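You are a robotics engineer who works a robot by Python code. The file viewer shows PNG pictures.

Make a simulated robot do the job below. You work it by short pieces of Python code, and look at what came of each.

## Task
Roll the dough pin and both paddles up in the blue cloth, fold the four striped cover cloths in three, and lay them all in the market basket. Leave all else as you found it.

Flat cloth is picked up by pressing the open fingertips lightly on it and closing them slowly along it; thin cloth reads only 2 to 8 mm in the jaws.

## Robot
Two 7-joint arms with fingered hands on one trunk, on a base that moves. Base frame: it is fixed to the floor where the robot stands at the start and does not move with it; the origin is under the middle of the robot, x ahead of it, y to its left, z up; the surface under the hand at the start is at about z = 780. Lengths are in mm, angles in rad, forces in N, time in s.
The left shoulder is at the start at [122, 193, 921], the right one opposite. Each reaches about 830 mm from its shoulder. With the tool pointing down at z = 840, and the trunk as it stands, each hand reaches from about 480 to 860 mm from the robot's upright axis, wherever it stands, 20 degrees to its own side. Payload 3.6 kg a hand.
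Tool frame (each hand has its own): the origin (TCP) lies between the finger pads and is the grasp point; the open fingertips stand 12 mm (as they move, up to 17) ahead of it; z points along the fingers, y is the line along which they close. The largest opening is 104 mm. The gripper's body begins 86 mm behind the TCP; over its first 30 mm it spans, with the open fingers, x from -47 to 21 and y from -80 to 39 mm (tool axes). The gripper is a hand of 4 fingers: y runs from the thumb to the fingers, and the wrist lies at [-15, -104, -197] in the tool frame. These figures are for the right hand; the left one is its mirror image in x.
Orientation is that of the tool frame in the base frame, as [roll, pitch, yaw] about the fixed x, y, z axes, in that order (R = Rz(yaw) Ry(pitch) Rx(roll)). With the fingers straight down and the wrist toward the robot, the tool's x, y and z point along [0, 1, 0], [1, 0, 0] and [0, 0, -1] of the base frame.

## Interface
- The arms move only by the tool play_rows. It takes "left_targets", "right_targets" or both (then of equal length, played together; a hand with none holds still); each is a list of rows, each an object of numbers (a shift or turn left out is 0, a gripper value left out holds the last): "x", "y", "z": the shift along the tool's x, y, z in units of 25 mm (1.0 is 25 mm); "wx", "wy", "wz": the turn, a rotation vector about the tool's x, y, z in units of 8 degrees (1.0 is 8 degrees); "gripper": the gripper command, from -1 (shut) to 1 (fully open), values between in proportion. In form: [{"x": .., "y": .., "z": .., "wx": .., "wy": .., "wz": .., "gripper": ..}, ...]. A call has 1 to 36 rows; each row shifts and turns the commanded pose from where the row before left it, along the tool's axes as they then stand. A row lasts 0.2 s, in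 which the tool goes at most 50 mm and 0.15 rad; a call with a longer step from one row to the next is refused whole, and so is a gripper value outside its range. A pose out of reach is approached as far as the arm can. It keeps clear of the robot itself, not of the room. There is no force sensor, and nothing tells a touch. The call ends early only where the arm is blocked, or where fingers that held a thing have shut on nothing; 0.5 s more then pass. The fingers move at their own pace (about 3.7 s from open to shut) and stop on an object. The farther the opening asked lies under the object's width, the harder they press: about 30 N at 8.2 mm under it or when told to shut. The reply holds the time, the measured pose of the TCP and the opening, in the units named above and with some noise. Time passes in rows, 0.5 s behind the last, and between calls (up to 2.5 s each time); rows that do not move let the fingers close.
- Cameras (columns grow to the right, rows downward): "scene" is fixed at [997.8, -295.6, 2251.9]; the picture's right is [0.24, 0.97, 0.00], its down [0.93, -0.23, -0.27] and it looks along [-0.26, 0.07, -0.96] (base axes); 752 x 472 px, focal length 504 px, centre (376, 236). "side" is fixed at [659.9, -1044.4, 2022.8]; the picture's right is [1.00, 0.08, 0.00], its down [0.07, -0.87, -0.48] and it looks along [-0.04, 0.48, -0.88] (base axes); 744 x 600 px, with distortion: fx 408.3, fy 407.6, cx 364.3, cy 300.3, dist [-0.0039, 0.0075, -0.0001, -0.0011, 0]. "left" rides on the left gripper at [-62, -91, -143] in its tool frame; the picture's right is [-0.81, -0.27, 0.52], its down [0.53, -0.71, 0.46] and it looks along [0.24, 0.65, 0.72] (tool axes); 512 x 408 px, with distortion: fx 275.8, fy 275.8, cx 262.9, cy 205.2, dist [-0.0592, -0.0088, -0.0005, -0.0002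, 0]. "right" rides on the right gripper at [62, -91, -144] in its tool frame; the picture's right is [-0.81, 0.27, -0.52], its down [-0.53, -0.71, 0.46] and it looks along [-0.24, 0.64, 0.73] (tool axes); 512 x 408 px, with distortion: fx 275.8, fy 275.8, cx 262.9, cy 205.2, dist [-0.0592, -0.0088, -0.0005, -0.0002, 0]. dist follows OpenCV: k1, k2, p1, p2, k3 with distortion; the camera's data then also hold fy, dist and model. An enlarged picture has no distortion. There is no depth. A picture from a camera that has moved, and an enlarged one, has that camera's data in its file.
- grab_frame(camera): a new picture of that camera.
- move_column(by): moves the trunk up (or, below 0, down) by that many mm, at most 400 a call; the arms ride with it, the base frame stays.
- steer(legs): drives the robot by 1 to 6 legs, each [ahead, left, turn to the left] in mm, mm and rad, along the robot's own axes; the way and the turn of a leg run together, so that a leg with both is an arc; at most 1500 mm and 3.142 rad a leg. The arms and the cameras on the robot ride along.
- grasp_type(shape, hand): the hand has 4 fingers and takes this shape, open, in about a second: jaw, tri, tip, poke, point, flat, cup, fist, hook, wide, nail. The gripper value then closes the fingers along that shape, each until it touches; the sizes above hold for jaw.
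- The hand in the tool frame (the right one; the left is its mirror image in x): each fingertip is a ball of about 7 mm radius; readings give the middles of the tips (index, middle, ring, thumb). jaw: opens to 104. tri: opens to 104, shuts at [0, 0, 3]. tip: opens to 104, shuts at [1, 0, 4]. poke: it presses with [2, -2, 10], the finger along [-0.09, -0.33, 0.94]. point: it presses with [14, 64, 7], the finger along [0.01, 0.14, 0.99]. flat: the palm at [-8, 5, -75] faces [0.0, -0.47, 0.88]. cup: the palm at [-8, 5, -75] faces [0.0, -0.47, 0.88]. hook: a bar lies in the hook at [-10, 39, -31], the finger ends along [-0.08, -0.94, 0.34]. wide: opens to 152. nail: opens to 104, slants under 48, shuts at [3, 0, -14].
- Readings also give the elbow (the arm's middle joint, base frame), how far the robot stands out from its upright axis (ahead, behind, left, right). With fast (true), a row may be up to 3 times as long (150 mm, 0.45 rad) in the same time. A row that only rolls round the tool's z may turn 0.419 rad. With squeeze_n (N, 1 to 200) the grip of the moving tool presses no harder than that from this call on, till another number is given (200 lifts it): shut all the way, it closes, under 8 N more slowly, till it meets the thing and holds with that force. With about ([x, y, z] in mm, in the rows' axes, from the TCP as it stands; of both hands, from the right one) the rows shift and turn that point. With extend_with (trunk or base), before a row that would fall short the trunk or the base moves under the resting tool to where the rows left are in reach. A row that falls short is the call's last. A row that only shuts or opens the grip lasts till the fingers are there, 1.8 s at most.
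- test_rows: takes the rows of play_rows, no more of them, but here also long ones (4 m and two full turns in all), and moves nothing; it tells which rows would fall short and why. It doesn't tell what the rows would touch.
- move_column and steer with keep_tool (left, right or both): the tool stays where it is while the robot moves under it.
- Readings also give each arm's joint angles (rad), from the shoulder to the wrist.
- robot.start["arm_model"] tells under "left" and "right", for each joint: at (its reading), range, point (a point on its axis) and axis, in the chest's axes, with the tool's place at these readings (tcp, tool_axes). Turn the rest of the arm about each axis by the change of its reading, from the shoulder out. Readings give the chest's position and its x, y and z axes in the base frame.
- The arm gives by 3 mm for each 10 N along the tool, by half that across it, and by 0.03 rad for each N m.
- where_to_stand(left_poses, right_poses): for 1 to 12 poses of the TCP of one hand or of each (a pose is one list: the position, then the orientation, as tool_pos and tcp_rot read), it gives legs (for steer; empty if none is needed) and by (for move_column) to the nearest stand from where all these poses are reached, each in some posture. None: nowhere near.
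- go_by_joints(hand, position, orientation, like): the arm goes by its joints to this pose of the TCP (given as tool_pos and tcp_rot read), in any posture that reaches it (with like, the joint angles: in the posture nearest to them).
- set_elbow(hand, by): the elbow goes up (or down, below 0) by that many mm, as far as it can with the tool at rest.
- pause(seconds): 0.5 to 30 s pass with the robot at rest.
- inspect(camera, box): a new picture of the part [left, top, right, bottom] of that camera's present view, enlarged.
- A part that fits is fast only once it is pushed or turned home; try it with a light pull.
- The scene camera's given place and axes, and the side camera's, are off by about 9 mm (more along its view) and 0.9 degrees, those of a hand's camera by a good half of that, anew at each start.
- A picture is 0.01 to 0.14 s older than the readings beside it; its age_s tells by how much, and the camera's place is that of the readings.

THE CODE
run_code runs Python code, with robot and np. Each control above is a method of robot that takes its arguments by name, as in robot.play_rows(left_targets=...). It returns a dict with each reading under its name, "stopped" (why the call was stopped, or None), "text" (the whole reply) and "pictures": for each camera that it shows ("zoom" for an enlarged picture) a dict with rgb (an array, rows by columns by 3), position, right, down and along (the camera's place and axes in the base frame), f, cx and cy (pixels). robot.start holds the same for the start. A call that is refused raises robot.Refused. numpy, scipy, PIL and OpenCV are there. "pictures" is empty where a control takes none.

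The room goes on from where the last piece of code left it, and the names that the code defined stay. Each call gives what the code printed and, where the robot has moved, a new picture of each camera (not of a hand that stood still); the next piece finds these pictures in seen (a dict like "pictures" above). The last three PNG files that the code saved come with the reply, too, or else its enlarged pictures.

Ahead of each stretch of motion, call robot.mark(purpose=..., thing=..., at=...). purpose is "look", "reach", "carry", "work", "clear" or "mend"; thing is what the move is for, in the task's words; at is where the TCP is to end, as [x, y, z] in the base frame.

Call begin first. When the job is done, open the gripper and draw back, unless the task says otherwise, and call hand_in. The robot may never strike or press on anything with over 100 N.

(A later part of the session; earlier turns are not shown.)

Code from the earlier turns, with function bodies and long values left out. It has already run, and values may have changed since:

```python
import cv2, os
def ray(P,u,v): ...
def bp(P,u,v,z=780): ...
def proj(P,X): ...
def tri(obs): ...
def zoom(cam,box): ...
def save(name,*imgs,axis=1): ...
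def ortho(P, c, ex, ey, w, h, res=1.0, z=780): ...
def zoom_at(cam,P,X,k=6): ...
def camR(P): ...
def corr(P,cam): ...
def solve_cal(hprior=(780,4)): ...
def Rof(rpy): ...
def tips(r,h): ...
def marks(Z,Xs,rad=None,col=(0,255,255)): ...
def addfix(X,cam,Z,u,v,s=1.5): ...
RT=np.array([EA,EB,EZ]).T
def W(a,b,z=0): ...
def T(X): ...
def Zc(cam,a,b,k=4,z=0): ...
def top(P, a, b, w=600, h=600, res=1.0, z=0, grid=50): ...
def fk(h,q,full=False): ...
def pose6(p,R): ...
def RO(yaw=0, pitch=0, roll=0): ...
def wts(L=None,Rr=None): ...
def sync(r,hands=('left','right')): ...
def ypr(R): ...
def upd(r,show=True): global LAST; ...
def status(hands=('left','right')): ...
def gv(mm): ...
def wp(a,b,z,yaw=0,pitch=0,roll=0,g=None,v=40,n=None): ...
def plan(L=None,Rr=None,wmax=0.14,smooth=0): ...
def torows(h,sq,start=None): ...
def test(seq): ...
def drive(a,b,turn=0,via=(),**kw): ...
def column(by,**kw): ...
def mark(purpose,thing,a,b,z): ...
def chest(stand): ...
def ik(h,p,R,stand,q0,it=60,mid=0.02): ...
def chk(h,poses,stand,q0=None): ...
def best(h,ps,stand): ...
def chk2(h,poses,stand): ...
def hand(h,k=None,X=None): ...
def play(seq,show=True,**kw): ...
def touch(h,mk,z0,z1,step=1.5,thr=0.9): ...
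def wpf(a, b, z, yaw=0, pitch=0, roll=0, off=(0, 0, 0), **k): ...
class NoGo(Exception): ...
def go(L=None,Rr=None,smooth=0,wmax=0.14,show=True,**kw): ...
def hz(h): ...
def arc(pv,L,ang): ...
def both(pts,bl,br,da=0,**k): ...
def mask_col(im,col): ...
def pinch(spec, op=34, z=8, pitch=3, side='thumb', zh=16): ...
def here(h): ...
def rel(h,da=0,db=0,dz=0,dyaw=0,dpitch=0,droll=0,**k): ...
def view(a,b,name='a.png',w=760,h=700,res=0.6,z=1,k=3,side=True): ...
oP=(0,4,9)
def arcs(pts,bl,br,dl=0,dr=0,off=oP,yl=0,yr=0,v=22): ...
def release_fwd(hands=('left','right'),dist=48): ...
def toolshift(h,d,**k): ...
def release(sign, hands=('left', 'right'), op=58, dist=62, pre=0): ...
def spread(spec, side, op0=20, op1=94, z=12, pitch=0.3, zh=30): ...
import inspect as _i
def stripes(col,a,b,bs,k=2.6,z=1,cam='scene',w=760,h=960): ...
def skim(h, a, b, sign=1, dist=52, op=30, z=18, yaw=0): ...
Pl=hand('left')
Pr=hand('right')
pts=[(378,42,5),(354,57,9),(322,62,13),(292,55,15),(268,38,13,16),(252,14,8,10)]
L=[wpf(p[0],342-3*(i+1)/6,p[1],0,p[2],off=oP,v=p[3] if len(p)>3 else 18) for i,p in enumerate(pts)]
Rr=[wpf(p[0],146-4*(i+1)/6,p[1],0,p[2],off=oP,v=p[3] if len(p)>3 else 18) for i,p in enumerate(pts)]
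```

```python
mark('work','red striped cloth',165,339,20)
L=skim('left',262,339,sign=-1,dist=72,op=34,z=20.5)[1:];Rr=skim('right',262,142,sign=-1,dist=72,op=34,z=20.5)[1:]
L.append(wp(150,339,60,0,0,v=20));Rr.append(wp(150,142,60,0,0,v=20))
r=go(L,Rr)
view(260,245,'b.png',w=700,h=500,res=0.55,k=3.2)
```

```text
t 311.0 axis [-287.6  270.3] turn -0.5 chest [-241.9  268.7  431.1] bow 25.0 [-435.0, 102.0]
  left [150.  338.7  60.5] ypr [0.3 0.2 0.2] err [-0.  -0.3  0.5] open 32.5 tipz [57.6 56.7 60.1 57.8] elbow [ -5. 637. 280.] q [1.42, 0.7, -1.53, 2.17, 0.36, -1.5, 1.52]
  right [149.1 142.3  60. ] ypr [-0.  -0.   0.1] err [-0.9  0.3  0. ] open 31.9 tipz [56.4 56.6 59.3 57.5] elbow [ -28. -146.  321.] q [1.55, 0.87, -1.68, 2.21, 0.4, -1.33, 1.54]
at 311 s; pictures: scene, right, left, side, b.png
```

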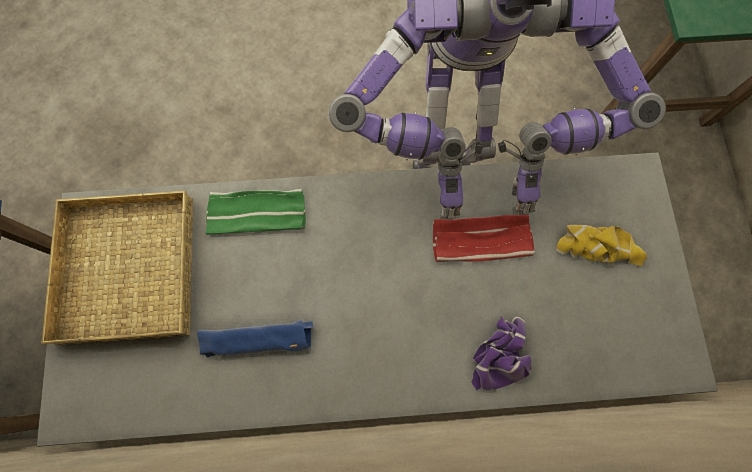

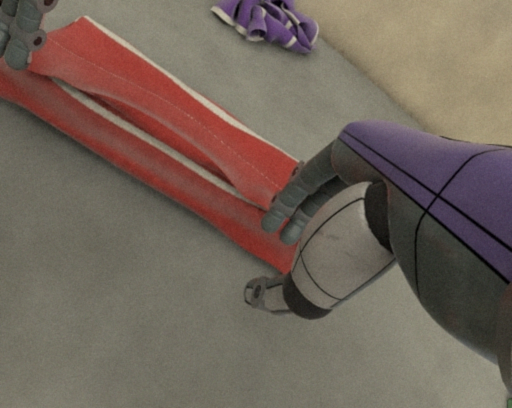

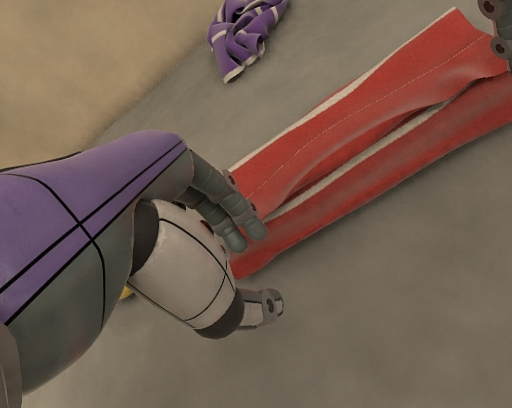

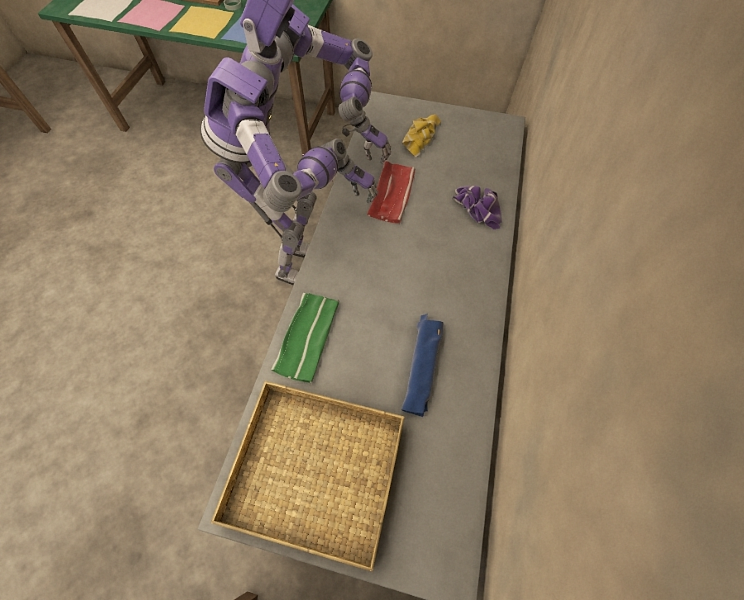

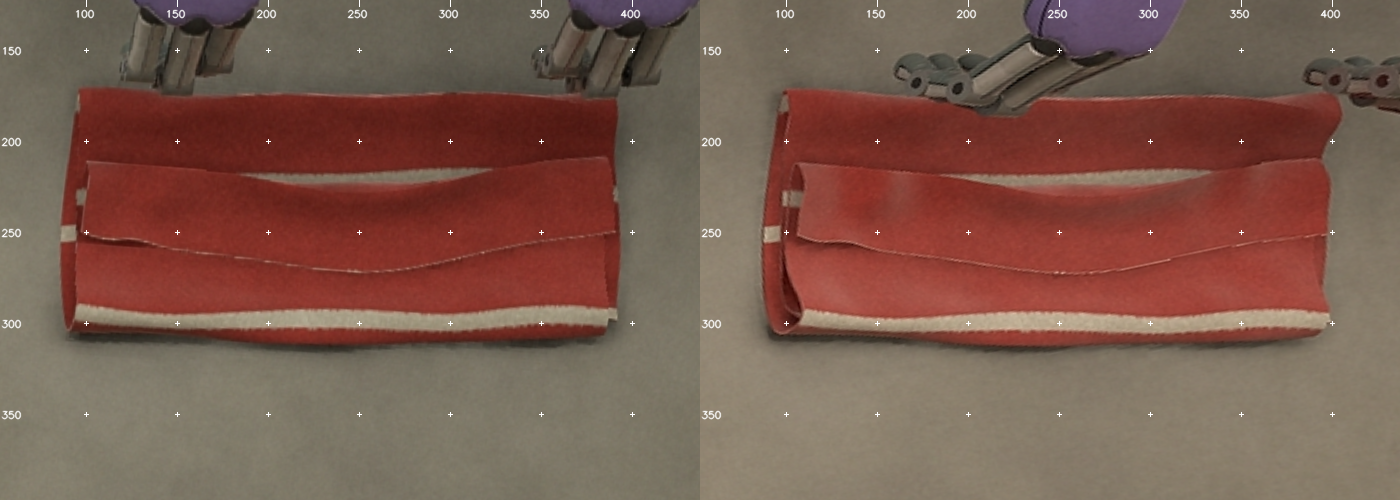

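```python
mark('work','red striped cloth',240,336,12)
S=spread({'left':(295,337,0),'right':(296,156,0)},'fingers',op0=14,op1=96,z=12.4,pitch=0.2,zh=34)
r=go(S['left'],S['right'])
mark('clear','red striped cloth',240,336,70)
r=go([rel('left',dz=10,v=6),rel('left',dz=60,v=30)],[rel('right',dz=10,v=6),rel('right',dz=60,v=30)])
view(260,245,'b.png',w=700,h=500,res=0.55,k=3.2)
```

```text
t 316.6 axis [-287.6  270.3] turn -0.5 chest [-241.8  268.7  430.6] bow 25.0 [-435.0, 102.0]
  left [240.4 336.5  12.6] ypr [0.3 0.2 0.2] err [ 0.4 -0.5  0.2] open 93.1 tipz [ 9.   9.1 11.1 11.1] elbow [ 12. 605. 271.] q [1.43, 0.58, -1.51, 1.75, 0.4, -1.23, 1.38]
  right [240.8 155.9  12.5] ypr [-0.   0.3  0. ] err [-0.2 -0.1  0.1] open 96.0 tipz [ 8.5 10.1 12.3 10.3] elbow [   4. -100.  302.] q [1.54, 0.68, -1.66, 1.78, 0.45, -1.1, 1.43]
t 317.8 axis [-287.6  270.3] turn -0.5 chest [-242.   268.7  430.9] bow 25.0 [-435.0, 102.0]
  left [240.1 336.9  72.6] ypr [0.2 0.3 0.1] err [ 0.1 -0.1  0.2] open 95.1 tipz [69.1 69.2 71.2 71. ] elbow [ 22. 616. 299.] q [1.52, 0.62, -1.47, 1.87, 0.5, -1.34, 1.36]
  right [240.5 155.5  72.2] ypr [-0.1  0.3  0. ] err [-0.5 -0.5 -0.2] open 96.0 tipz [68.2 68.6 72.  69.6] elbow [   8. -111.  332.] q [1.65, 0.72, -1.63, 1.9, 0.56, -1.2, 1.39]
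at 318 s; pictures: scene, right, left, side, b.png
```

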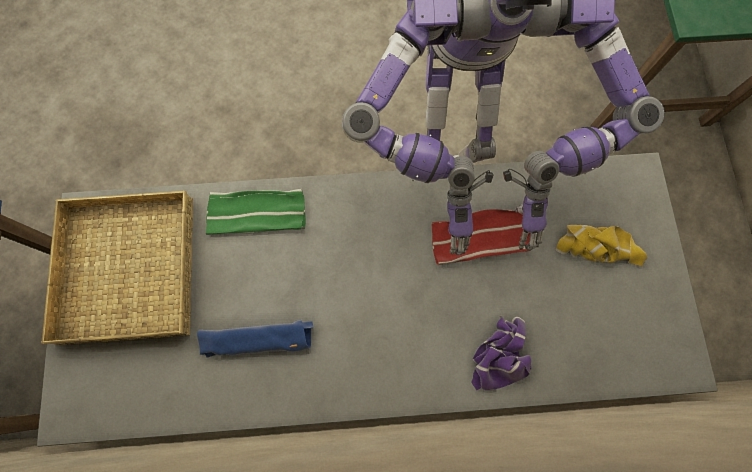

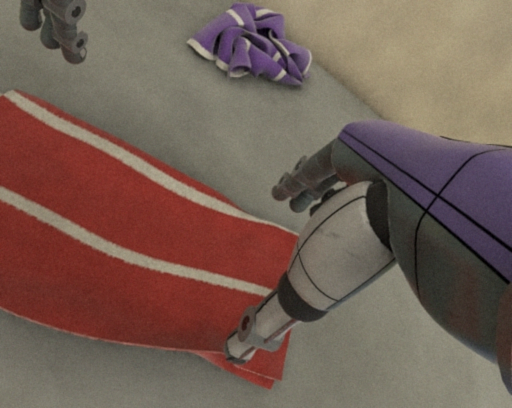

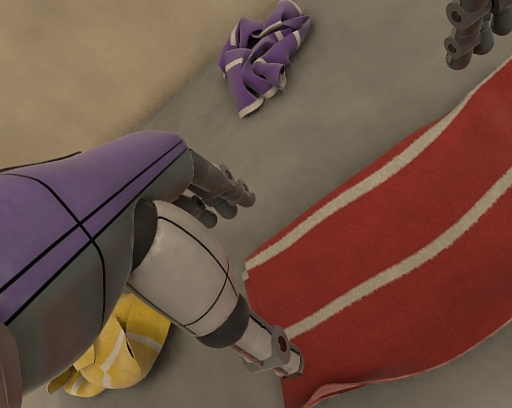

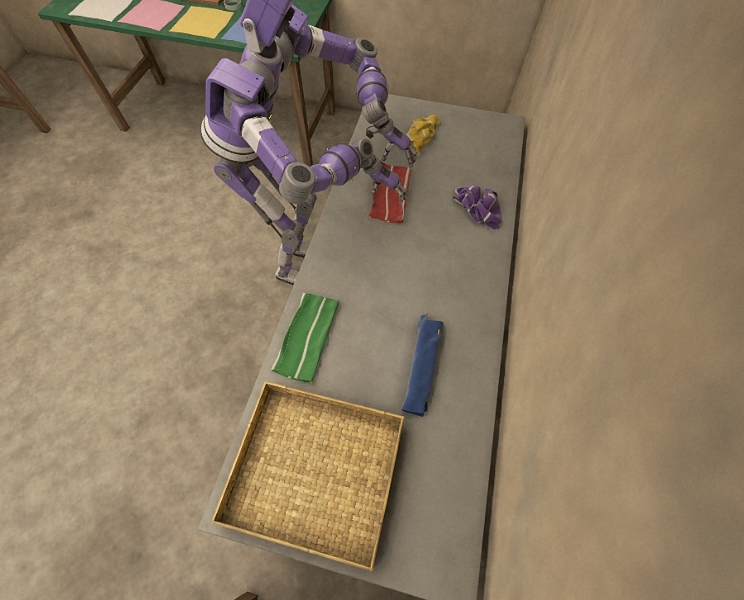

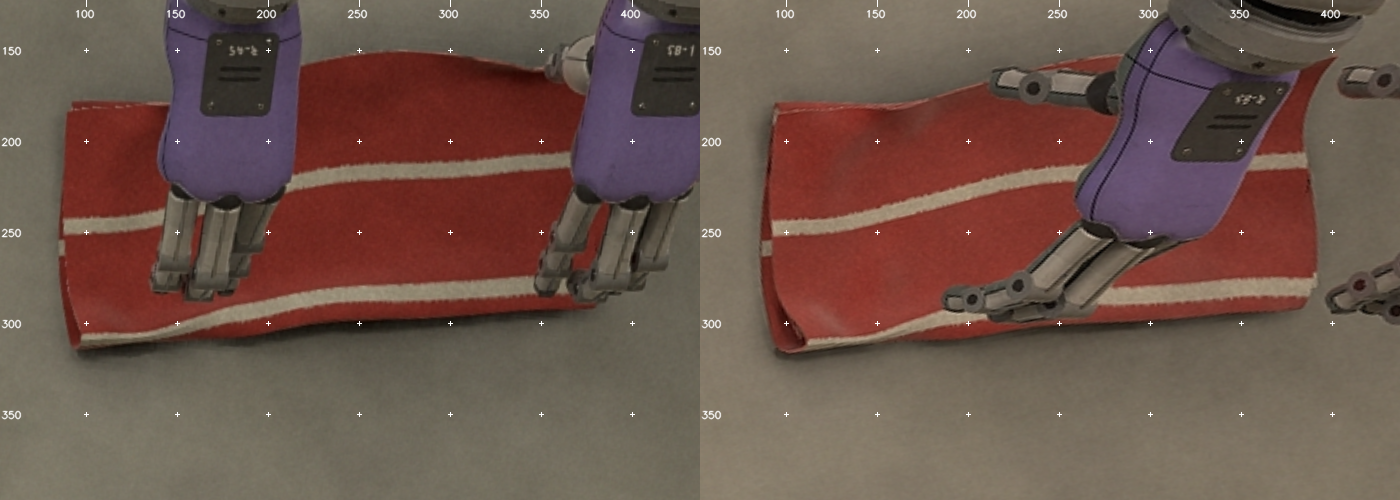

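```python
Ps=Zc('scene',580,245,6,z=20);Pd=Zc('side',580,245,6,z=20)
Pr=hand('right',4,W(580,245,20));Pl=hand('left',4,W(580,245,20))
save('a.png',Ps,Pd); save('b.png',cv2.resize(Pr['rgb'],None,fx=1.5,fy=1.5,interpolation=cv2.INTER_CUBIC),cv2.resize(Pl['rgb'],None,fx=1.5,fy=1.5,interpolation=cv2.INTER_CUBIC))
save('c.png',top(Ps,580,245,700,700,0.35,z=10,grid=25),top(Pd,580,245,700,700,0.35,z=10,grid=25))
PUR=dict(s=Ps,d=Pd,r=Pr,l=Pl)
```

```text
at 318 s; pictures: a.png, b.png, c.png
```

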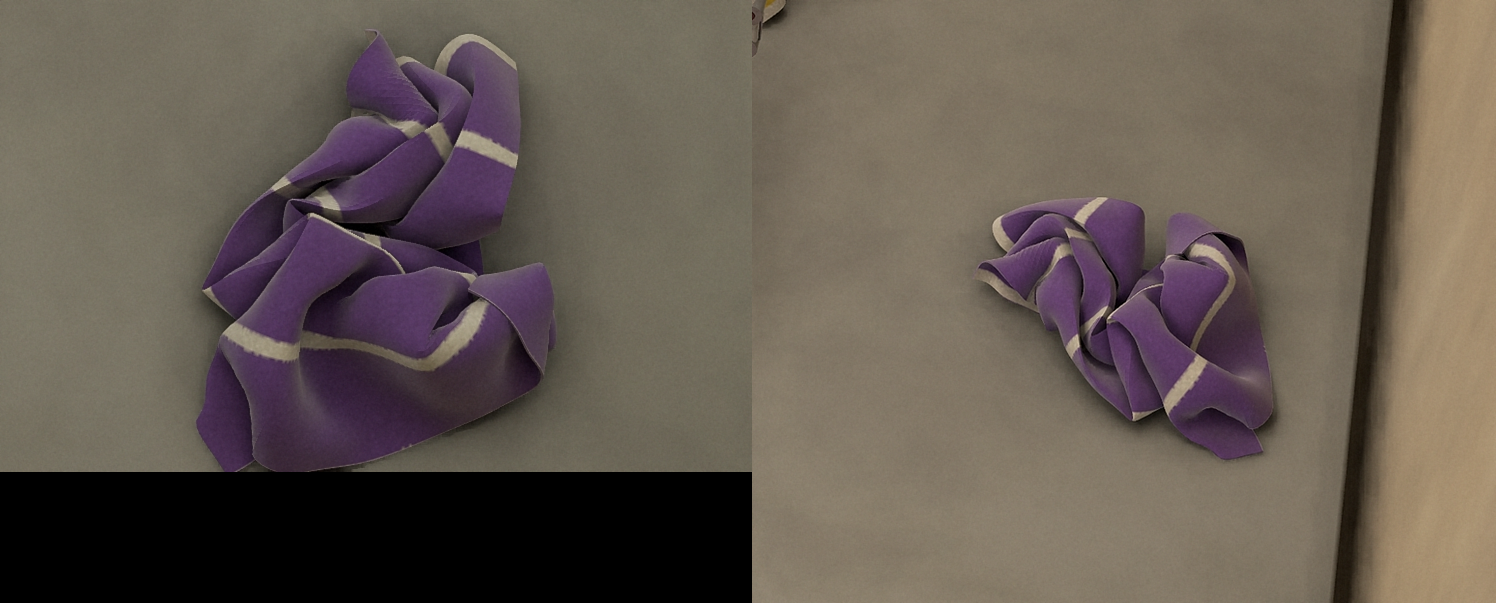

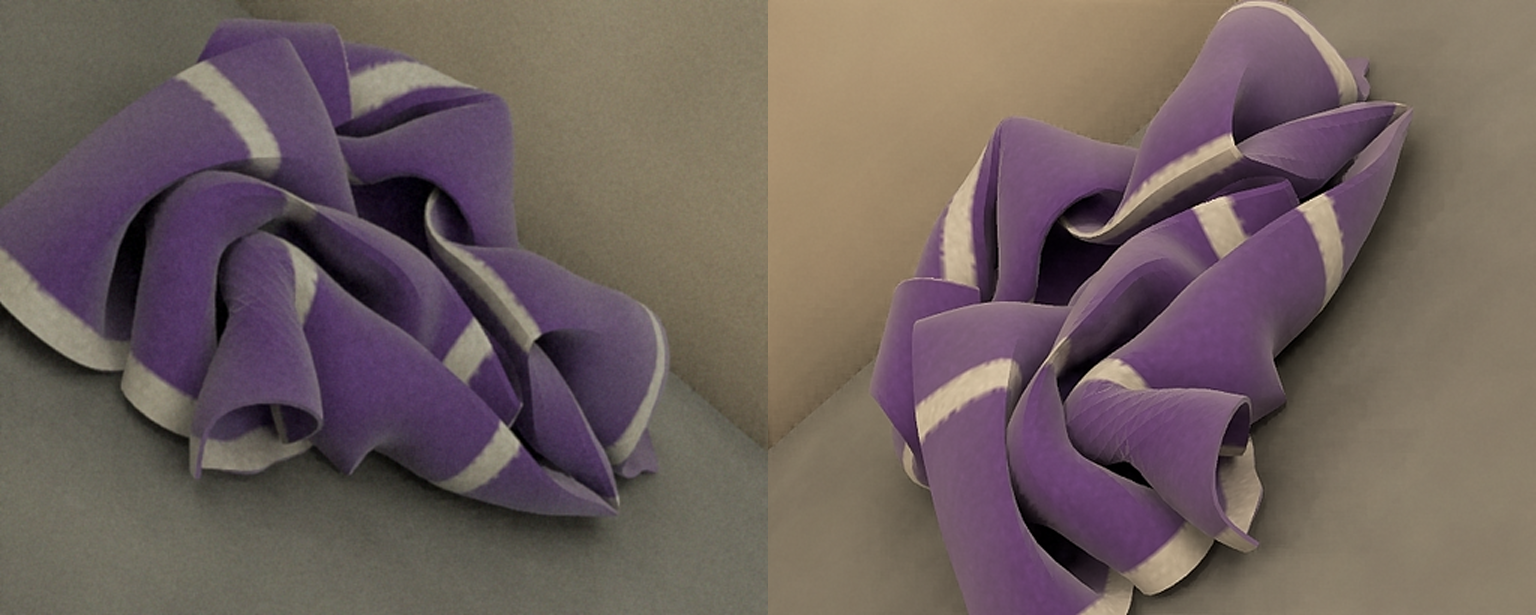

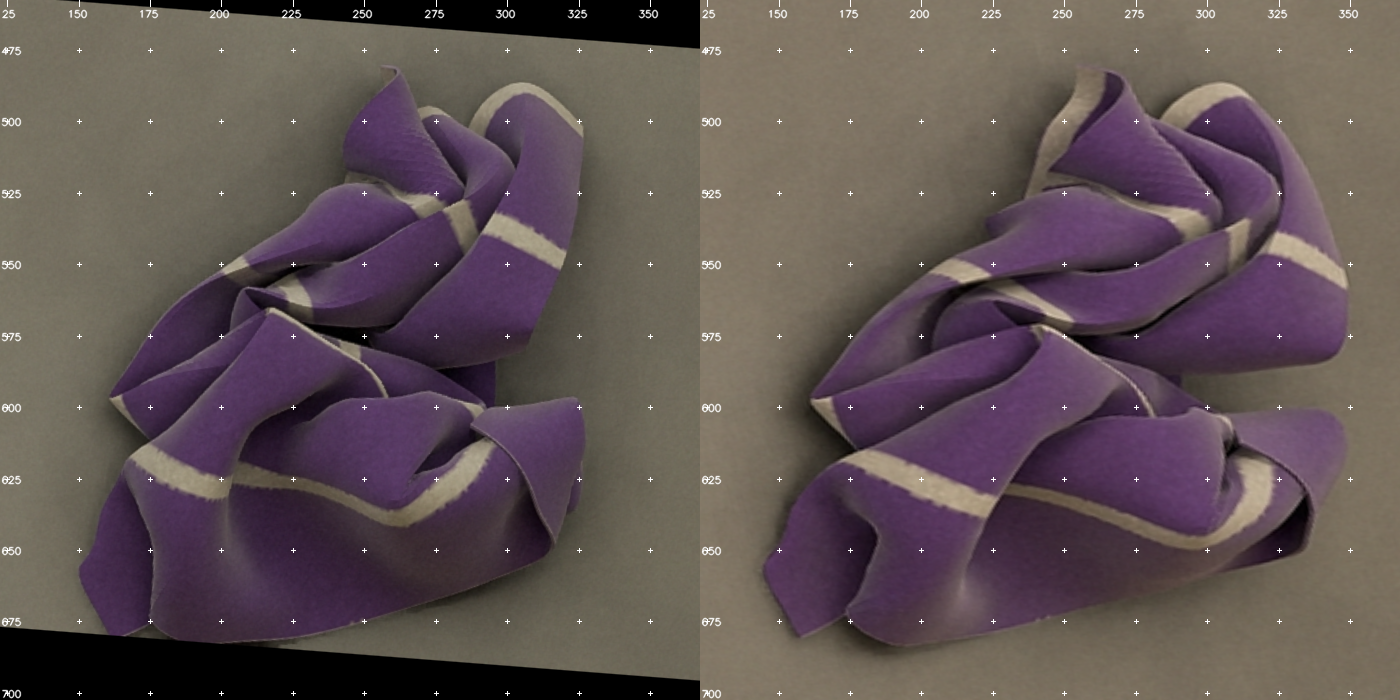

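```python
Pr=hand('right',5,W(510,290,15));Pl=hand('left',5,W(510,290,15))
Ps=Zc('scene',510,290,8,z=15);Pd=Zc('side',510,290,10,z=15)
PUR=dict(s=Ps,d=Pd,r=Pr,l=Pl)
def gridim(P,k=1.5,step=50):
    im=cv2.resize(P['rgb'],None,fx=k,fy=k,interpolation=cv2.INTER_CUBIC)
    H,Wd=P['rgb'].shape[:2]
    for u in range(0,Wd,step):
        cv2.putText(im,str(u),(int(u*k)-8,12),0,0.35,(255,255,255),1,cv2.LINE_AA)
        for v in range(step,H,step): cv2.drawMarker(im,(int((u+.5)*k),int((v+.5)*k)),(255,255,255),cv2.MARKER_CROSS,5,1)
    for v in range(step,H,step): cv2.putText(im,str(v),(4,int(v*k)+4),0,0.35,(255,255,255),1,cv2.LINE_AA)
    return im
save('b.png',gridim(Pr),gridim(Pl)); save('a.png',gridim(Ps,1),gridim(Pd,1))
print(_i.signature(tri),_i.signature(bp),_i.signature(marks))
```

```text
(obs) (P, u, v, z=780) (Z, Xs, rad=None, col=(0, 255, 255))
at 318 s; pictures: b.png, a.png
```

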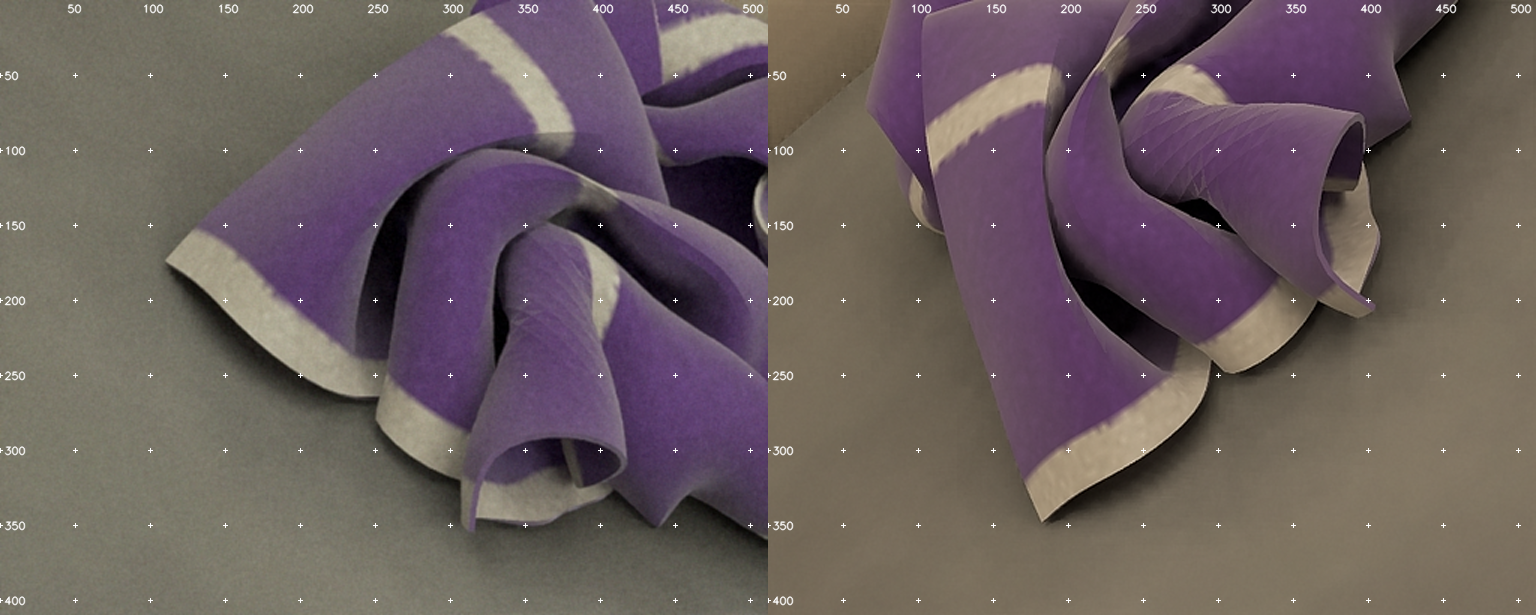

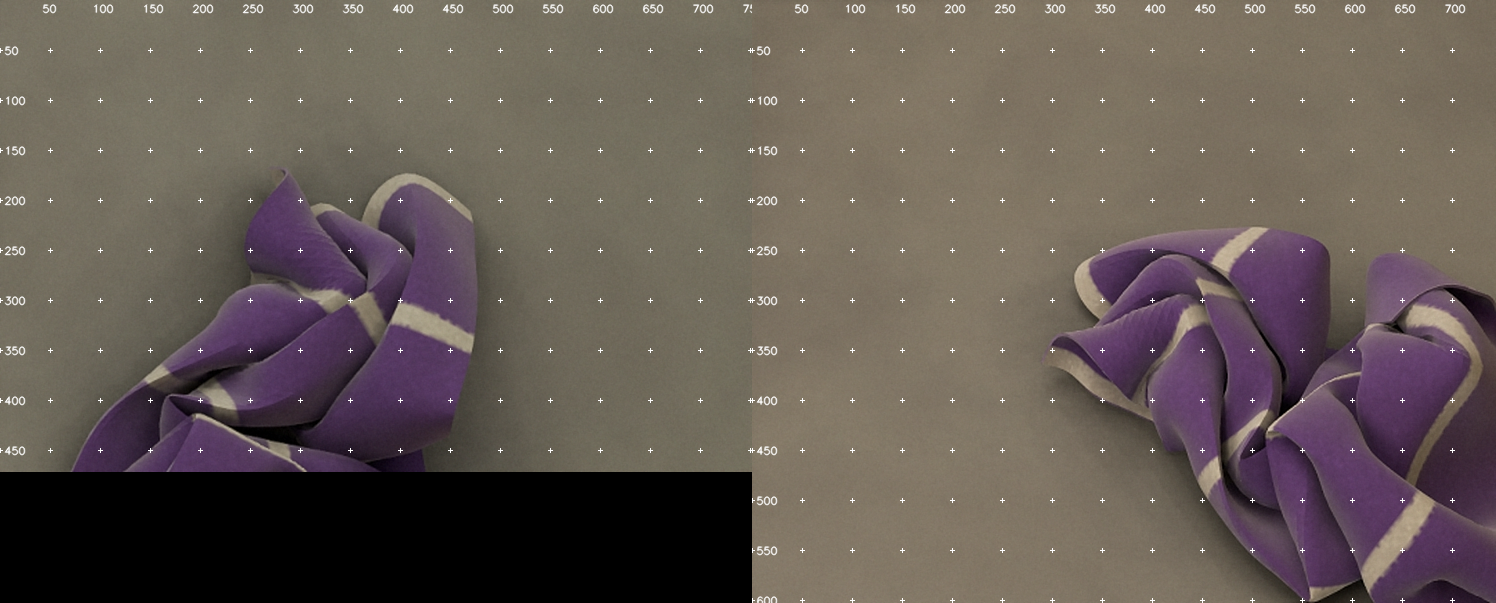

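```python
def t3(name,obs):
    o=tri(obs); X=o[0] if isinstance(o,tuple) else o
    print(name,T(X),o[1] if isinstance(o,tuple) else '')
    return T(X)
t3('L corner',[(Pr,110,174),(Pl,183,347),(Ps,472,221)])
t3('L stripe1 edge',[(Pr,295,20),(Pl,108,115),(Ps,473,336),(Pd,497,229)])
t3('L stripe1 edge far',[(Pr,318,9),(Pl,105,85),(Ps,470,353),(Pd,517,227)])
t3('R corner',[(Pr,314,354),(Pl,402,206),(Ps,280,171),(Pd,298,362)])
t3('cone top',[(Pr,385,290),(Pl,388,76),(Ps,250,225)])
t3('cone curl',[(Pr,385,323),(Pl,370,125)])
t3('mid scallop',[(Pr,252,282),(Pl,308,248)])
t3('R fold pt',[(Pr,437,351),(Pl,427,80),(Pd,418,452)])
```

```text
L corner [504.3 330.1  -0.8] [np.float64(0.24691537625567575), np.float64(0.13257881477001207), np.float64(0.26914812659318876)]
L stripe1 edge [547.7 310.2  45.9] [np.float64(0.619490176881454), np.float64(0.8130402815025763), np.float64(0.6286783005865276), np.float64(0.7751481284488093)]
L stripe1 edge far [554.  307.   50.5] [np.float64(0.33242593239706086), np.float64(0.1604147740213884), np.float64(0.7555729612902531), np.float64(0.4701090818701541)]
R corner [482.6 258.5   6.6] [np.float64(1.6394838519162183), np.float64(0.8464846559124083), np.float64(2.155377926041954), np.float64(1.2849900170529183)]
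cone top [501.6 245.2  25.3] [np.float64(5.033245601943153), np.float64(2.531371714531534), np.float64(3.0154867592985553)]
cone curl [557.8 250.  -13.1] [np.float64(1.2732011740545324), np.float64(1.273201174054363)]
mid scallop [511.3 285.   -4.5] [np.float64(0.13553432230806042), np.float64(0.13553432230800597)]
R fold pt [536.9 230.9   0. ] [np.float64(0.34620760584465105), np.float64(0.35303631165143157), np.float64(0.08944545500512402)]
at 318 s; pictures: none, as the robot has not moved
```

```python
Ps=Zc('scene',290,595,6,z=20);Pd=Zc('side',290,595,8,z=20)
Pl=hand('left')
save('a.png',gridim(Ps,1.3),gridim(Pd,1.2))
save('c.png',top(Ps,290,595,900,520,0.35,z=10,grid=25),top(Pd,290,595,900,520,0.35,z=10,grid=25),axis=0)
Pl=corr(zoom(  'left',[20,270,193,408]),'left'); save('b.png',gridim(Pl))
YEL=dict(s=Ps,d=Pd,l=Pl)
```

```text
at 318 s; pictures: a.png, c.png, b.png
```

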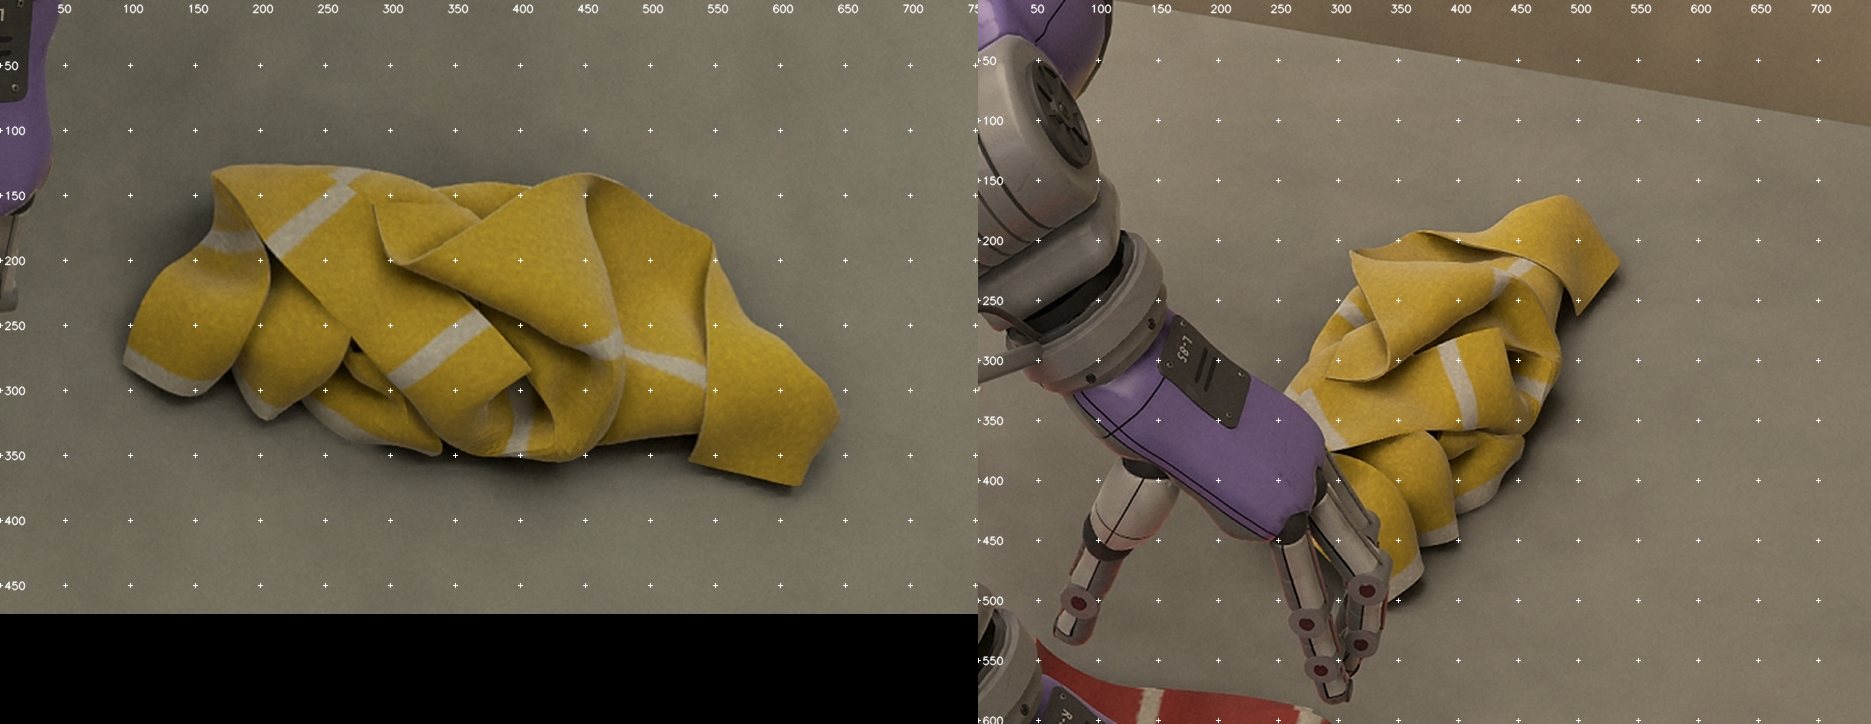

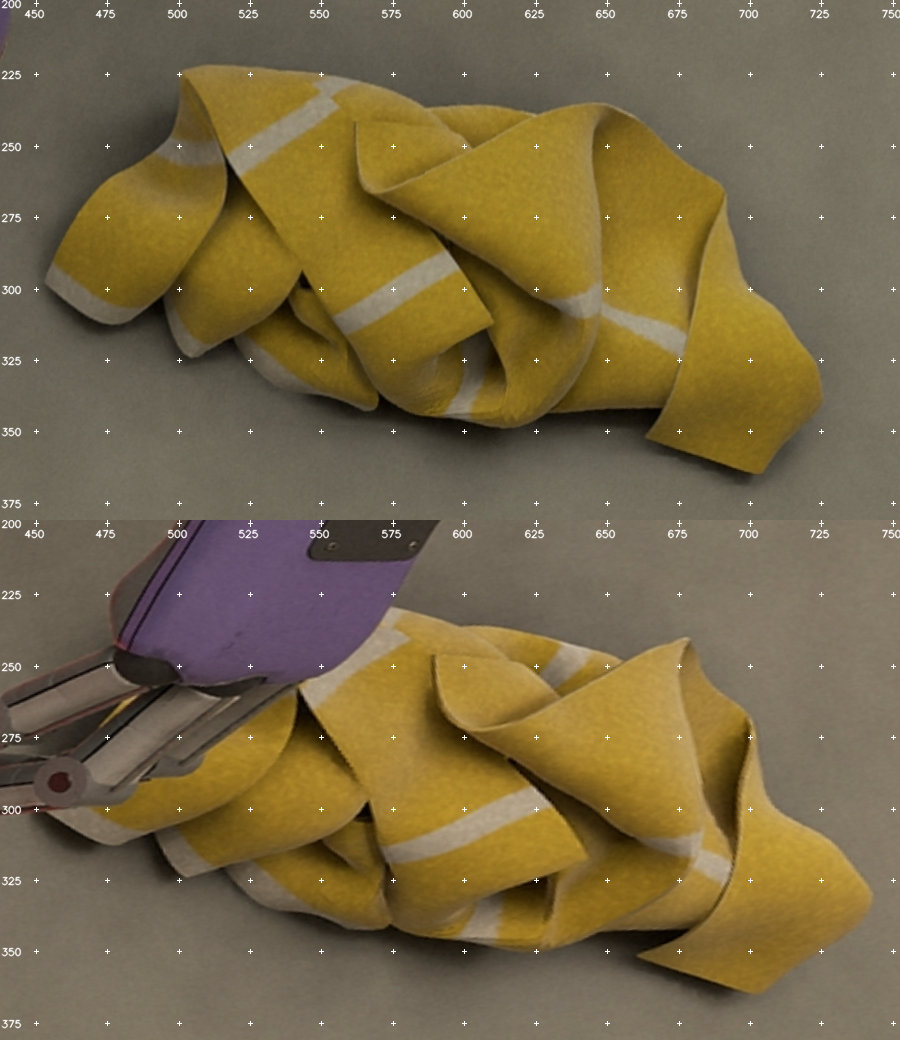

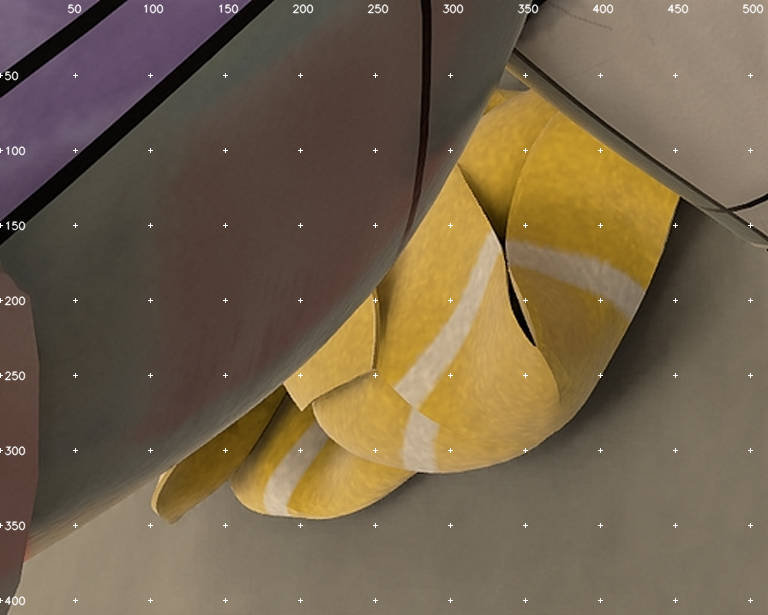

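```python
print(np.round(RO(0,0,60).T@RT,2))
st=(-290,590,0,280)
chk2('right',[(287,466,8,-40,2),(290,520,250,-20,15),(320,560,540,0,50),(480,465,420,0,45),(160,465,130,0,10),(280,465,20,0,-35)],st)
chk2('left',[(320,640,245,0,0,-75),(320,640,245,0,0,75),(480,735,420,0,45),(160,735,130,0,10),(280,735,20,0,-35)],st)
```

```text
[[-0.   0.5  0.9]
 [ 1.  -0.   0. ]
 [ 0.   0.9 -0.5]]
right (-290, 590, 0, 280)
    (287, 466, 8, -40, 2) err 0 margin 0.46 dist 492 elbow [ 17. 301. 252.] [1.38, 0.4, -1.35, 1.43, 0.34, -1.55, 1.74]
    (290, 520, 250, -20, 15) err 0 margin 0.23 dist 404 elbow [ 60. 282. 380.] [1.85, 0.47, -1.41, 1.87, 0.54, -1.77, 1.57]
    (320, 560, 540, 0, 50) err 0 margin 0.47 dist 397 elbow [ 59. 283. 471.] [2.14, 0.46, -1.17, 1.9, 0.34, -1.54, 1.18]
    (480, 465, 420, 0, 45) err 0 margin 0.90 dist 502 elbow [ 57. 272. 394.] [1.87, 0.5, -1.12, 1.37, 0.26, -0.93, 1.01]
    (160, 465, 130, 0, 10) err 0 margin 0.15 dist 282 elbow [-56. 172. 290.] [1.32, 0.89, -1.28, 2.37, 0.28, -1.51, 1.37]
    (280, 465, 20, 0, -35) err 0 margin 0.63 dist 568 elbow [ 52. 328. 300.] [1.57, 0.31, -1.3, 0.88, 1.15, -1.38, 0.54]
left (-290, 590, 0, 280)
    (320, 640, 245, 0, 0, -75) err 0 margin 0.96 dist 469 elbow [-43. 958. 240.] [1.15, 0.65, -0.68, 1.56, 1.66, -0.56, 0.66]
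    (320, 640, 245, 0, 0, 75) err 0 margin 0.12 dist 564 elbow [ 34. 677. 286.] [1.48, -0.26, -1.01, 0.92, -0.67, -1.89, 0.06]
    (480, 735, 420, 0, 45) err 0 margin 0.94 dist 500 elbow [ 52. 920. 392.] [1.86, 0.54, -1.1, 1.38, 0.28, -0.9, 0.99]
    (160, 735, 130, 0, 10) err 0 margin 0.14 dist 279 elbow [ -72. 1023.  297.] [1.29, 0.97, -1.25, 2.38, 0.29, -1.45, 1.35]
    (280, 735, 20, 0, -35) err 0 margin 0.63 dist 567 elbow [ 48. 865. 300.] [1.57, 0.35, -1.29, 0.89, 1.16, -1.37, 0.51]
at 318 s; pictures: none, as the robot has not moved
```

```python
mark('reach','yellow striped cloth',287,466,8)
r=go([wp(245,440,150,0,5,-15,g=50)],[wp(275,140,110,-25,2,g=46)],show=False)
drive(-290,581,0)
Ps=Zc('scene',285,485,8,z=10);Pd=Zc('side',285,485,10,z=10)
Pr=hand('right');Pl=hand('left')
save('a.png',gridim(Ps,1),gridim(Pd,1)); save('b.png',gridim(Pr),gridim(Pl))
view(240,245,'c.png',w=700,h=420,res=0.55,k=3.2)
```

```text
t 322.3 axis [-288.4  588.3] turn 0.2 chest [-244.4  589.   431.9] bow 24.9 [-435.0, 101.0]
  left [240.7 767.3 150.2] ypr [  0.9   5.2 -15. ] err [0. 0. 0.] open 49.0 tipz [150.6 146.  145.  143.9] elbow [ -74. 1044.  350.] q [1.51, 1.09, -1.31, 2.05, 0.74, -0.94, 1.23]
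  right [274.3 467.4 110. ] ypr [-24.2   2.2  -0.2] err [0. 0. 0.] open 45.5 tipz [106.9 108.  112.  106.3] elbow [ 36. 244. 340.] q [1.7, 0.6, -1.55, 1.78, 0.6, -1.52, 1.67]
at 322 s; pictures: scene, right, left, side, a.png, b.png, c.png
```

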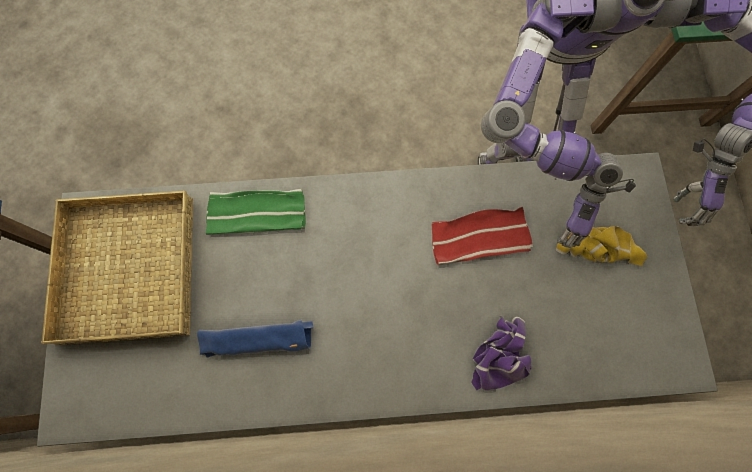

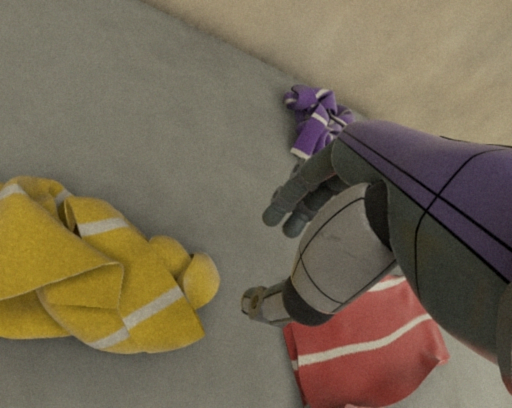

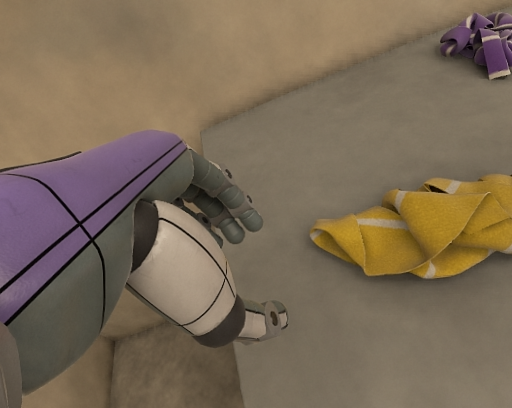

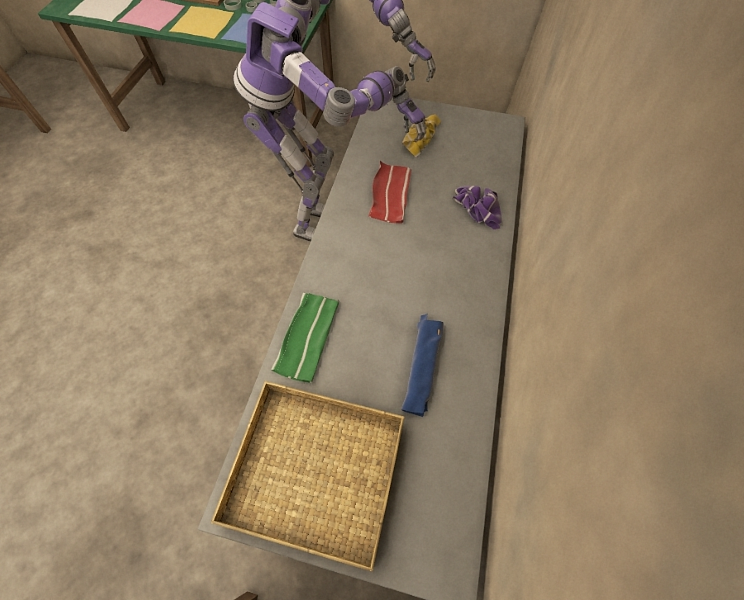

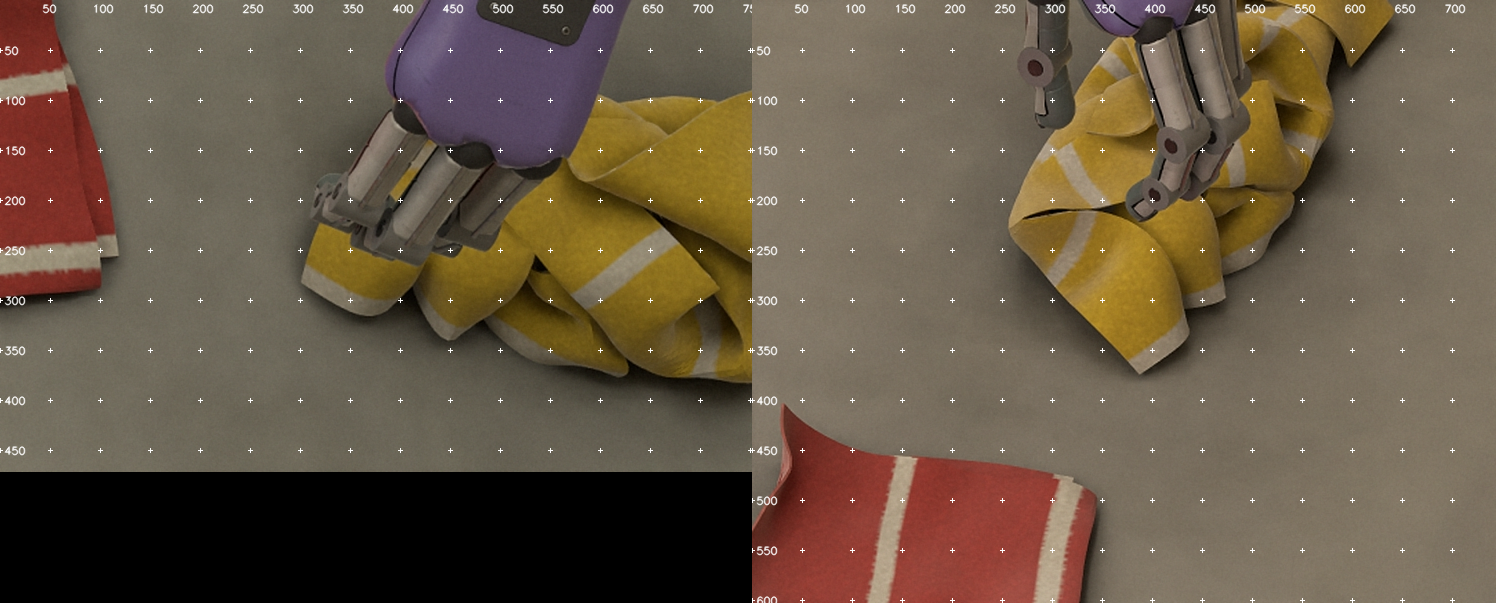

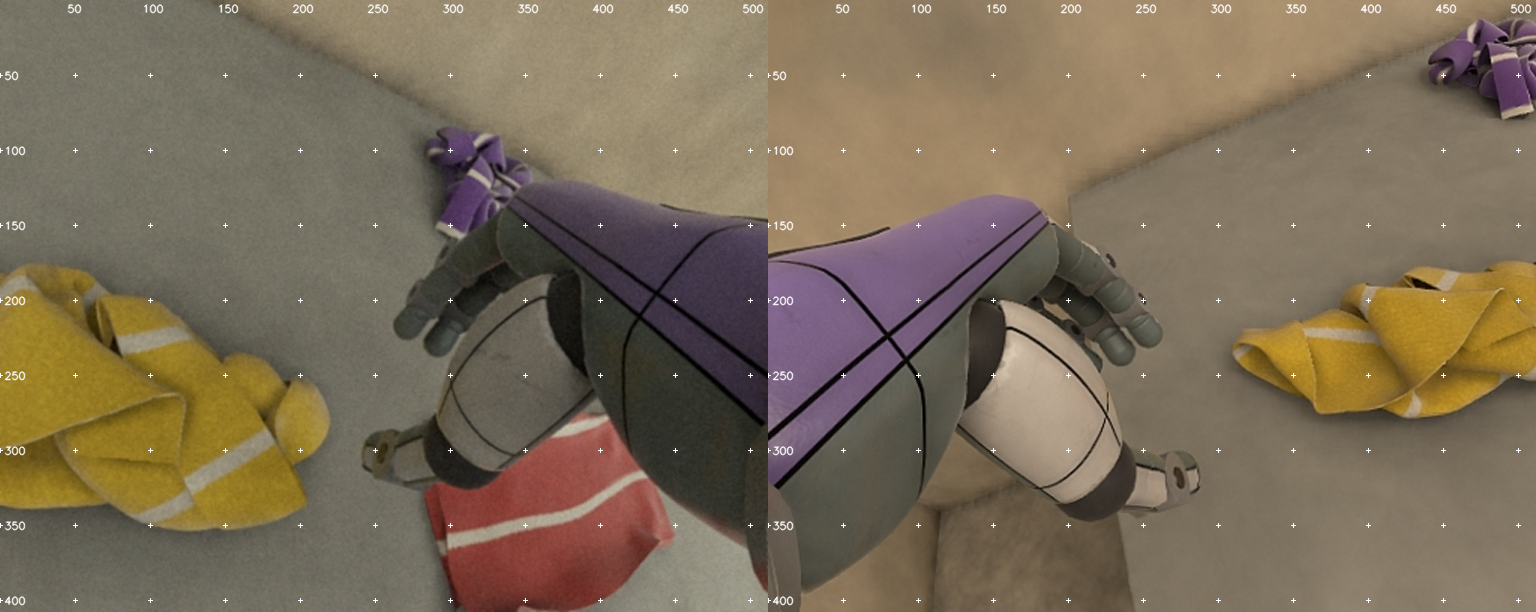

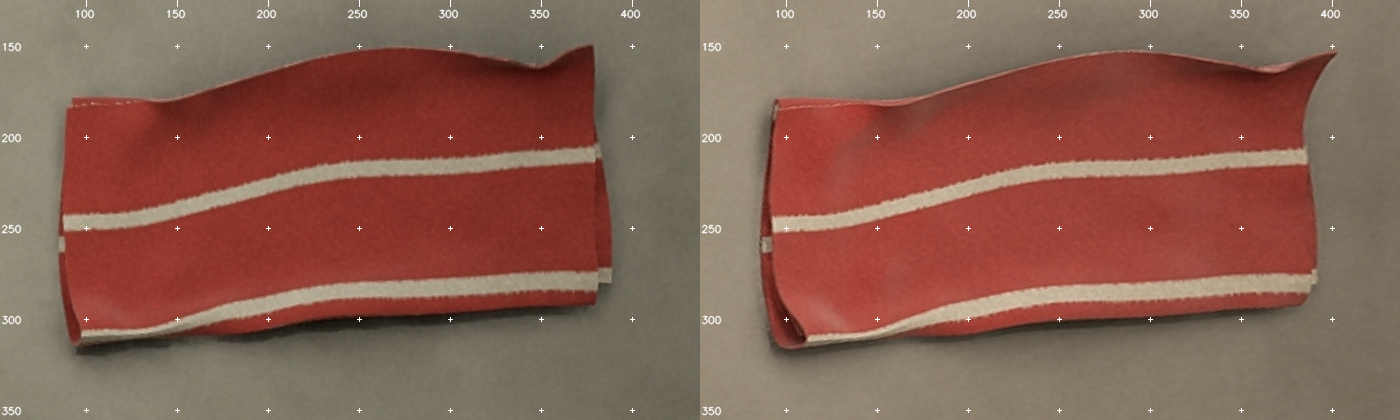

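```python
t3('C3',[(Ps,302,282),(Pd,388,373)])
t3('white edge bend',[(Ps,375,316),(Pd,434,343)])
Pso=YEL['s']
t3('stripe side edge near',[(Pso,160,175),(Pd,295,272)])
t3('stripe side edge far',[(Pso,155,192),(Pd,305,286)])
t3('stripe inner',[(Pso,200,185),(Pd,335,218)])
t3('tip',[(Pso,163,134),(Pd,258,228),(Pr,203,336)])
save('c.png',top(Pso,280,490,500,500,0.25,z=0,grid=25),top(Pd,280,490,500,500,0.25,z=0,grid=25),top(Pd,280,490,500,500,0.25,z=25,grid=25))
```

```text
C3 [296.5 455.7   3.8] [np.float64(0.11706400568682106), np.float64(0.11706400568686008)]
white edge bend [311.5 482.2   0.6] [np.float64(0.5665114808744726), np.float64(0.5665114808741001)]
stripe side edge near [247.3 494.   14.1] [np.float64(0.14017374110519368), np.float64(0.1401737411051424)]
stripe side edge far [253.5 492.6   8.5] [np.float64(0.924706343325574), np.float64(0.9247063433256245)]
stripe inner [260.4 502.7  38.2] [np.float64(0.33210712531988085), np.float64(0.3321071253198842)]
tip [232.6 487.3  40.2] [np.float64(1.0668395975440665), np.float64(2.3064647950868187), np.float64(1.6929711581350964)]
at 322 s; pictures: c.png
```

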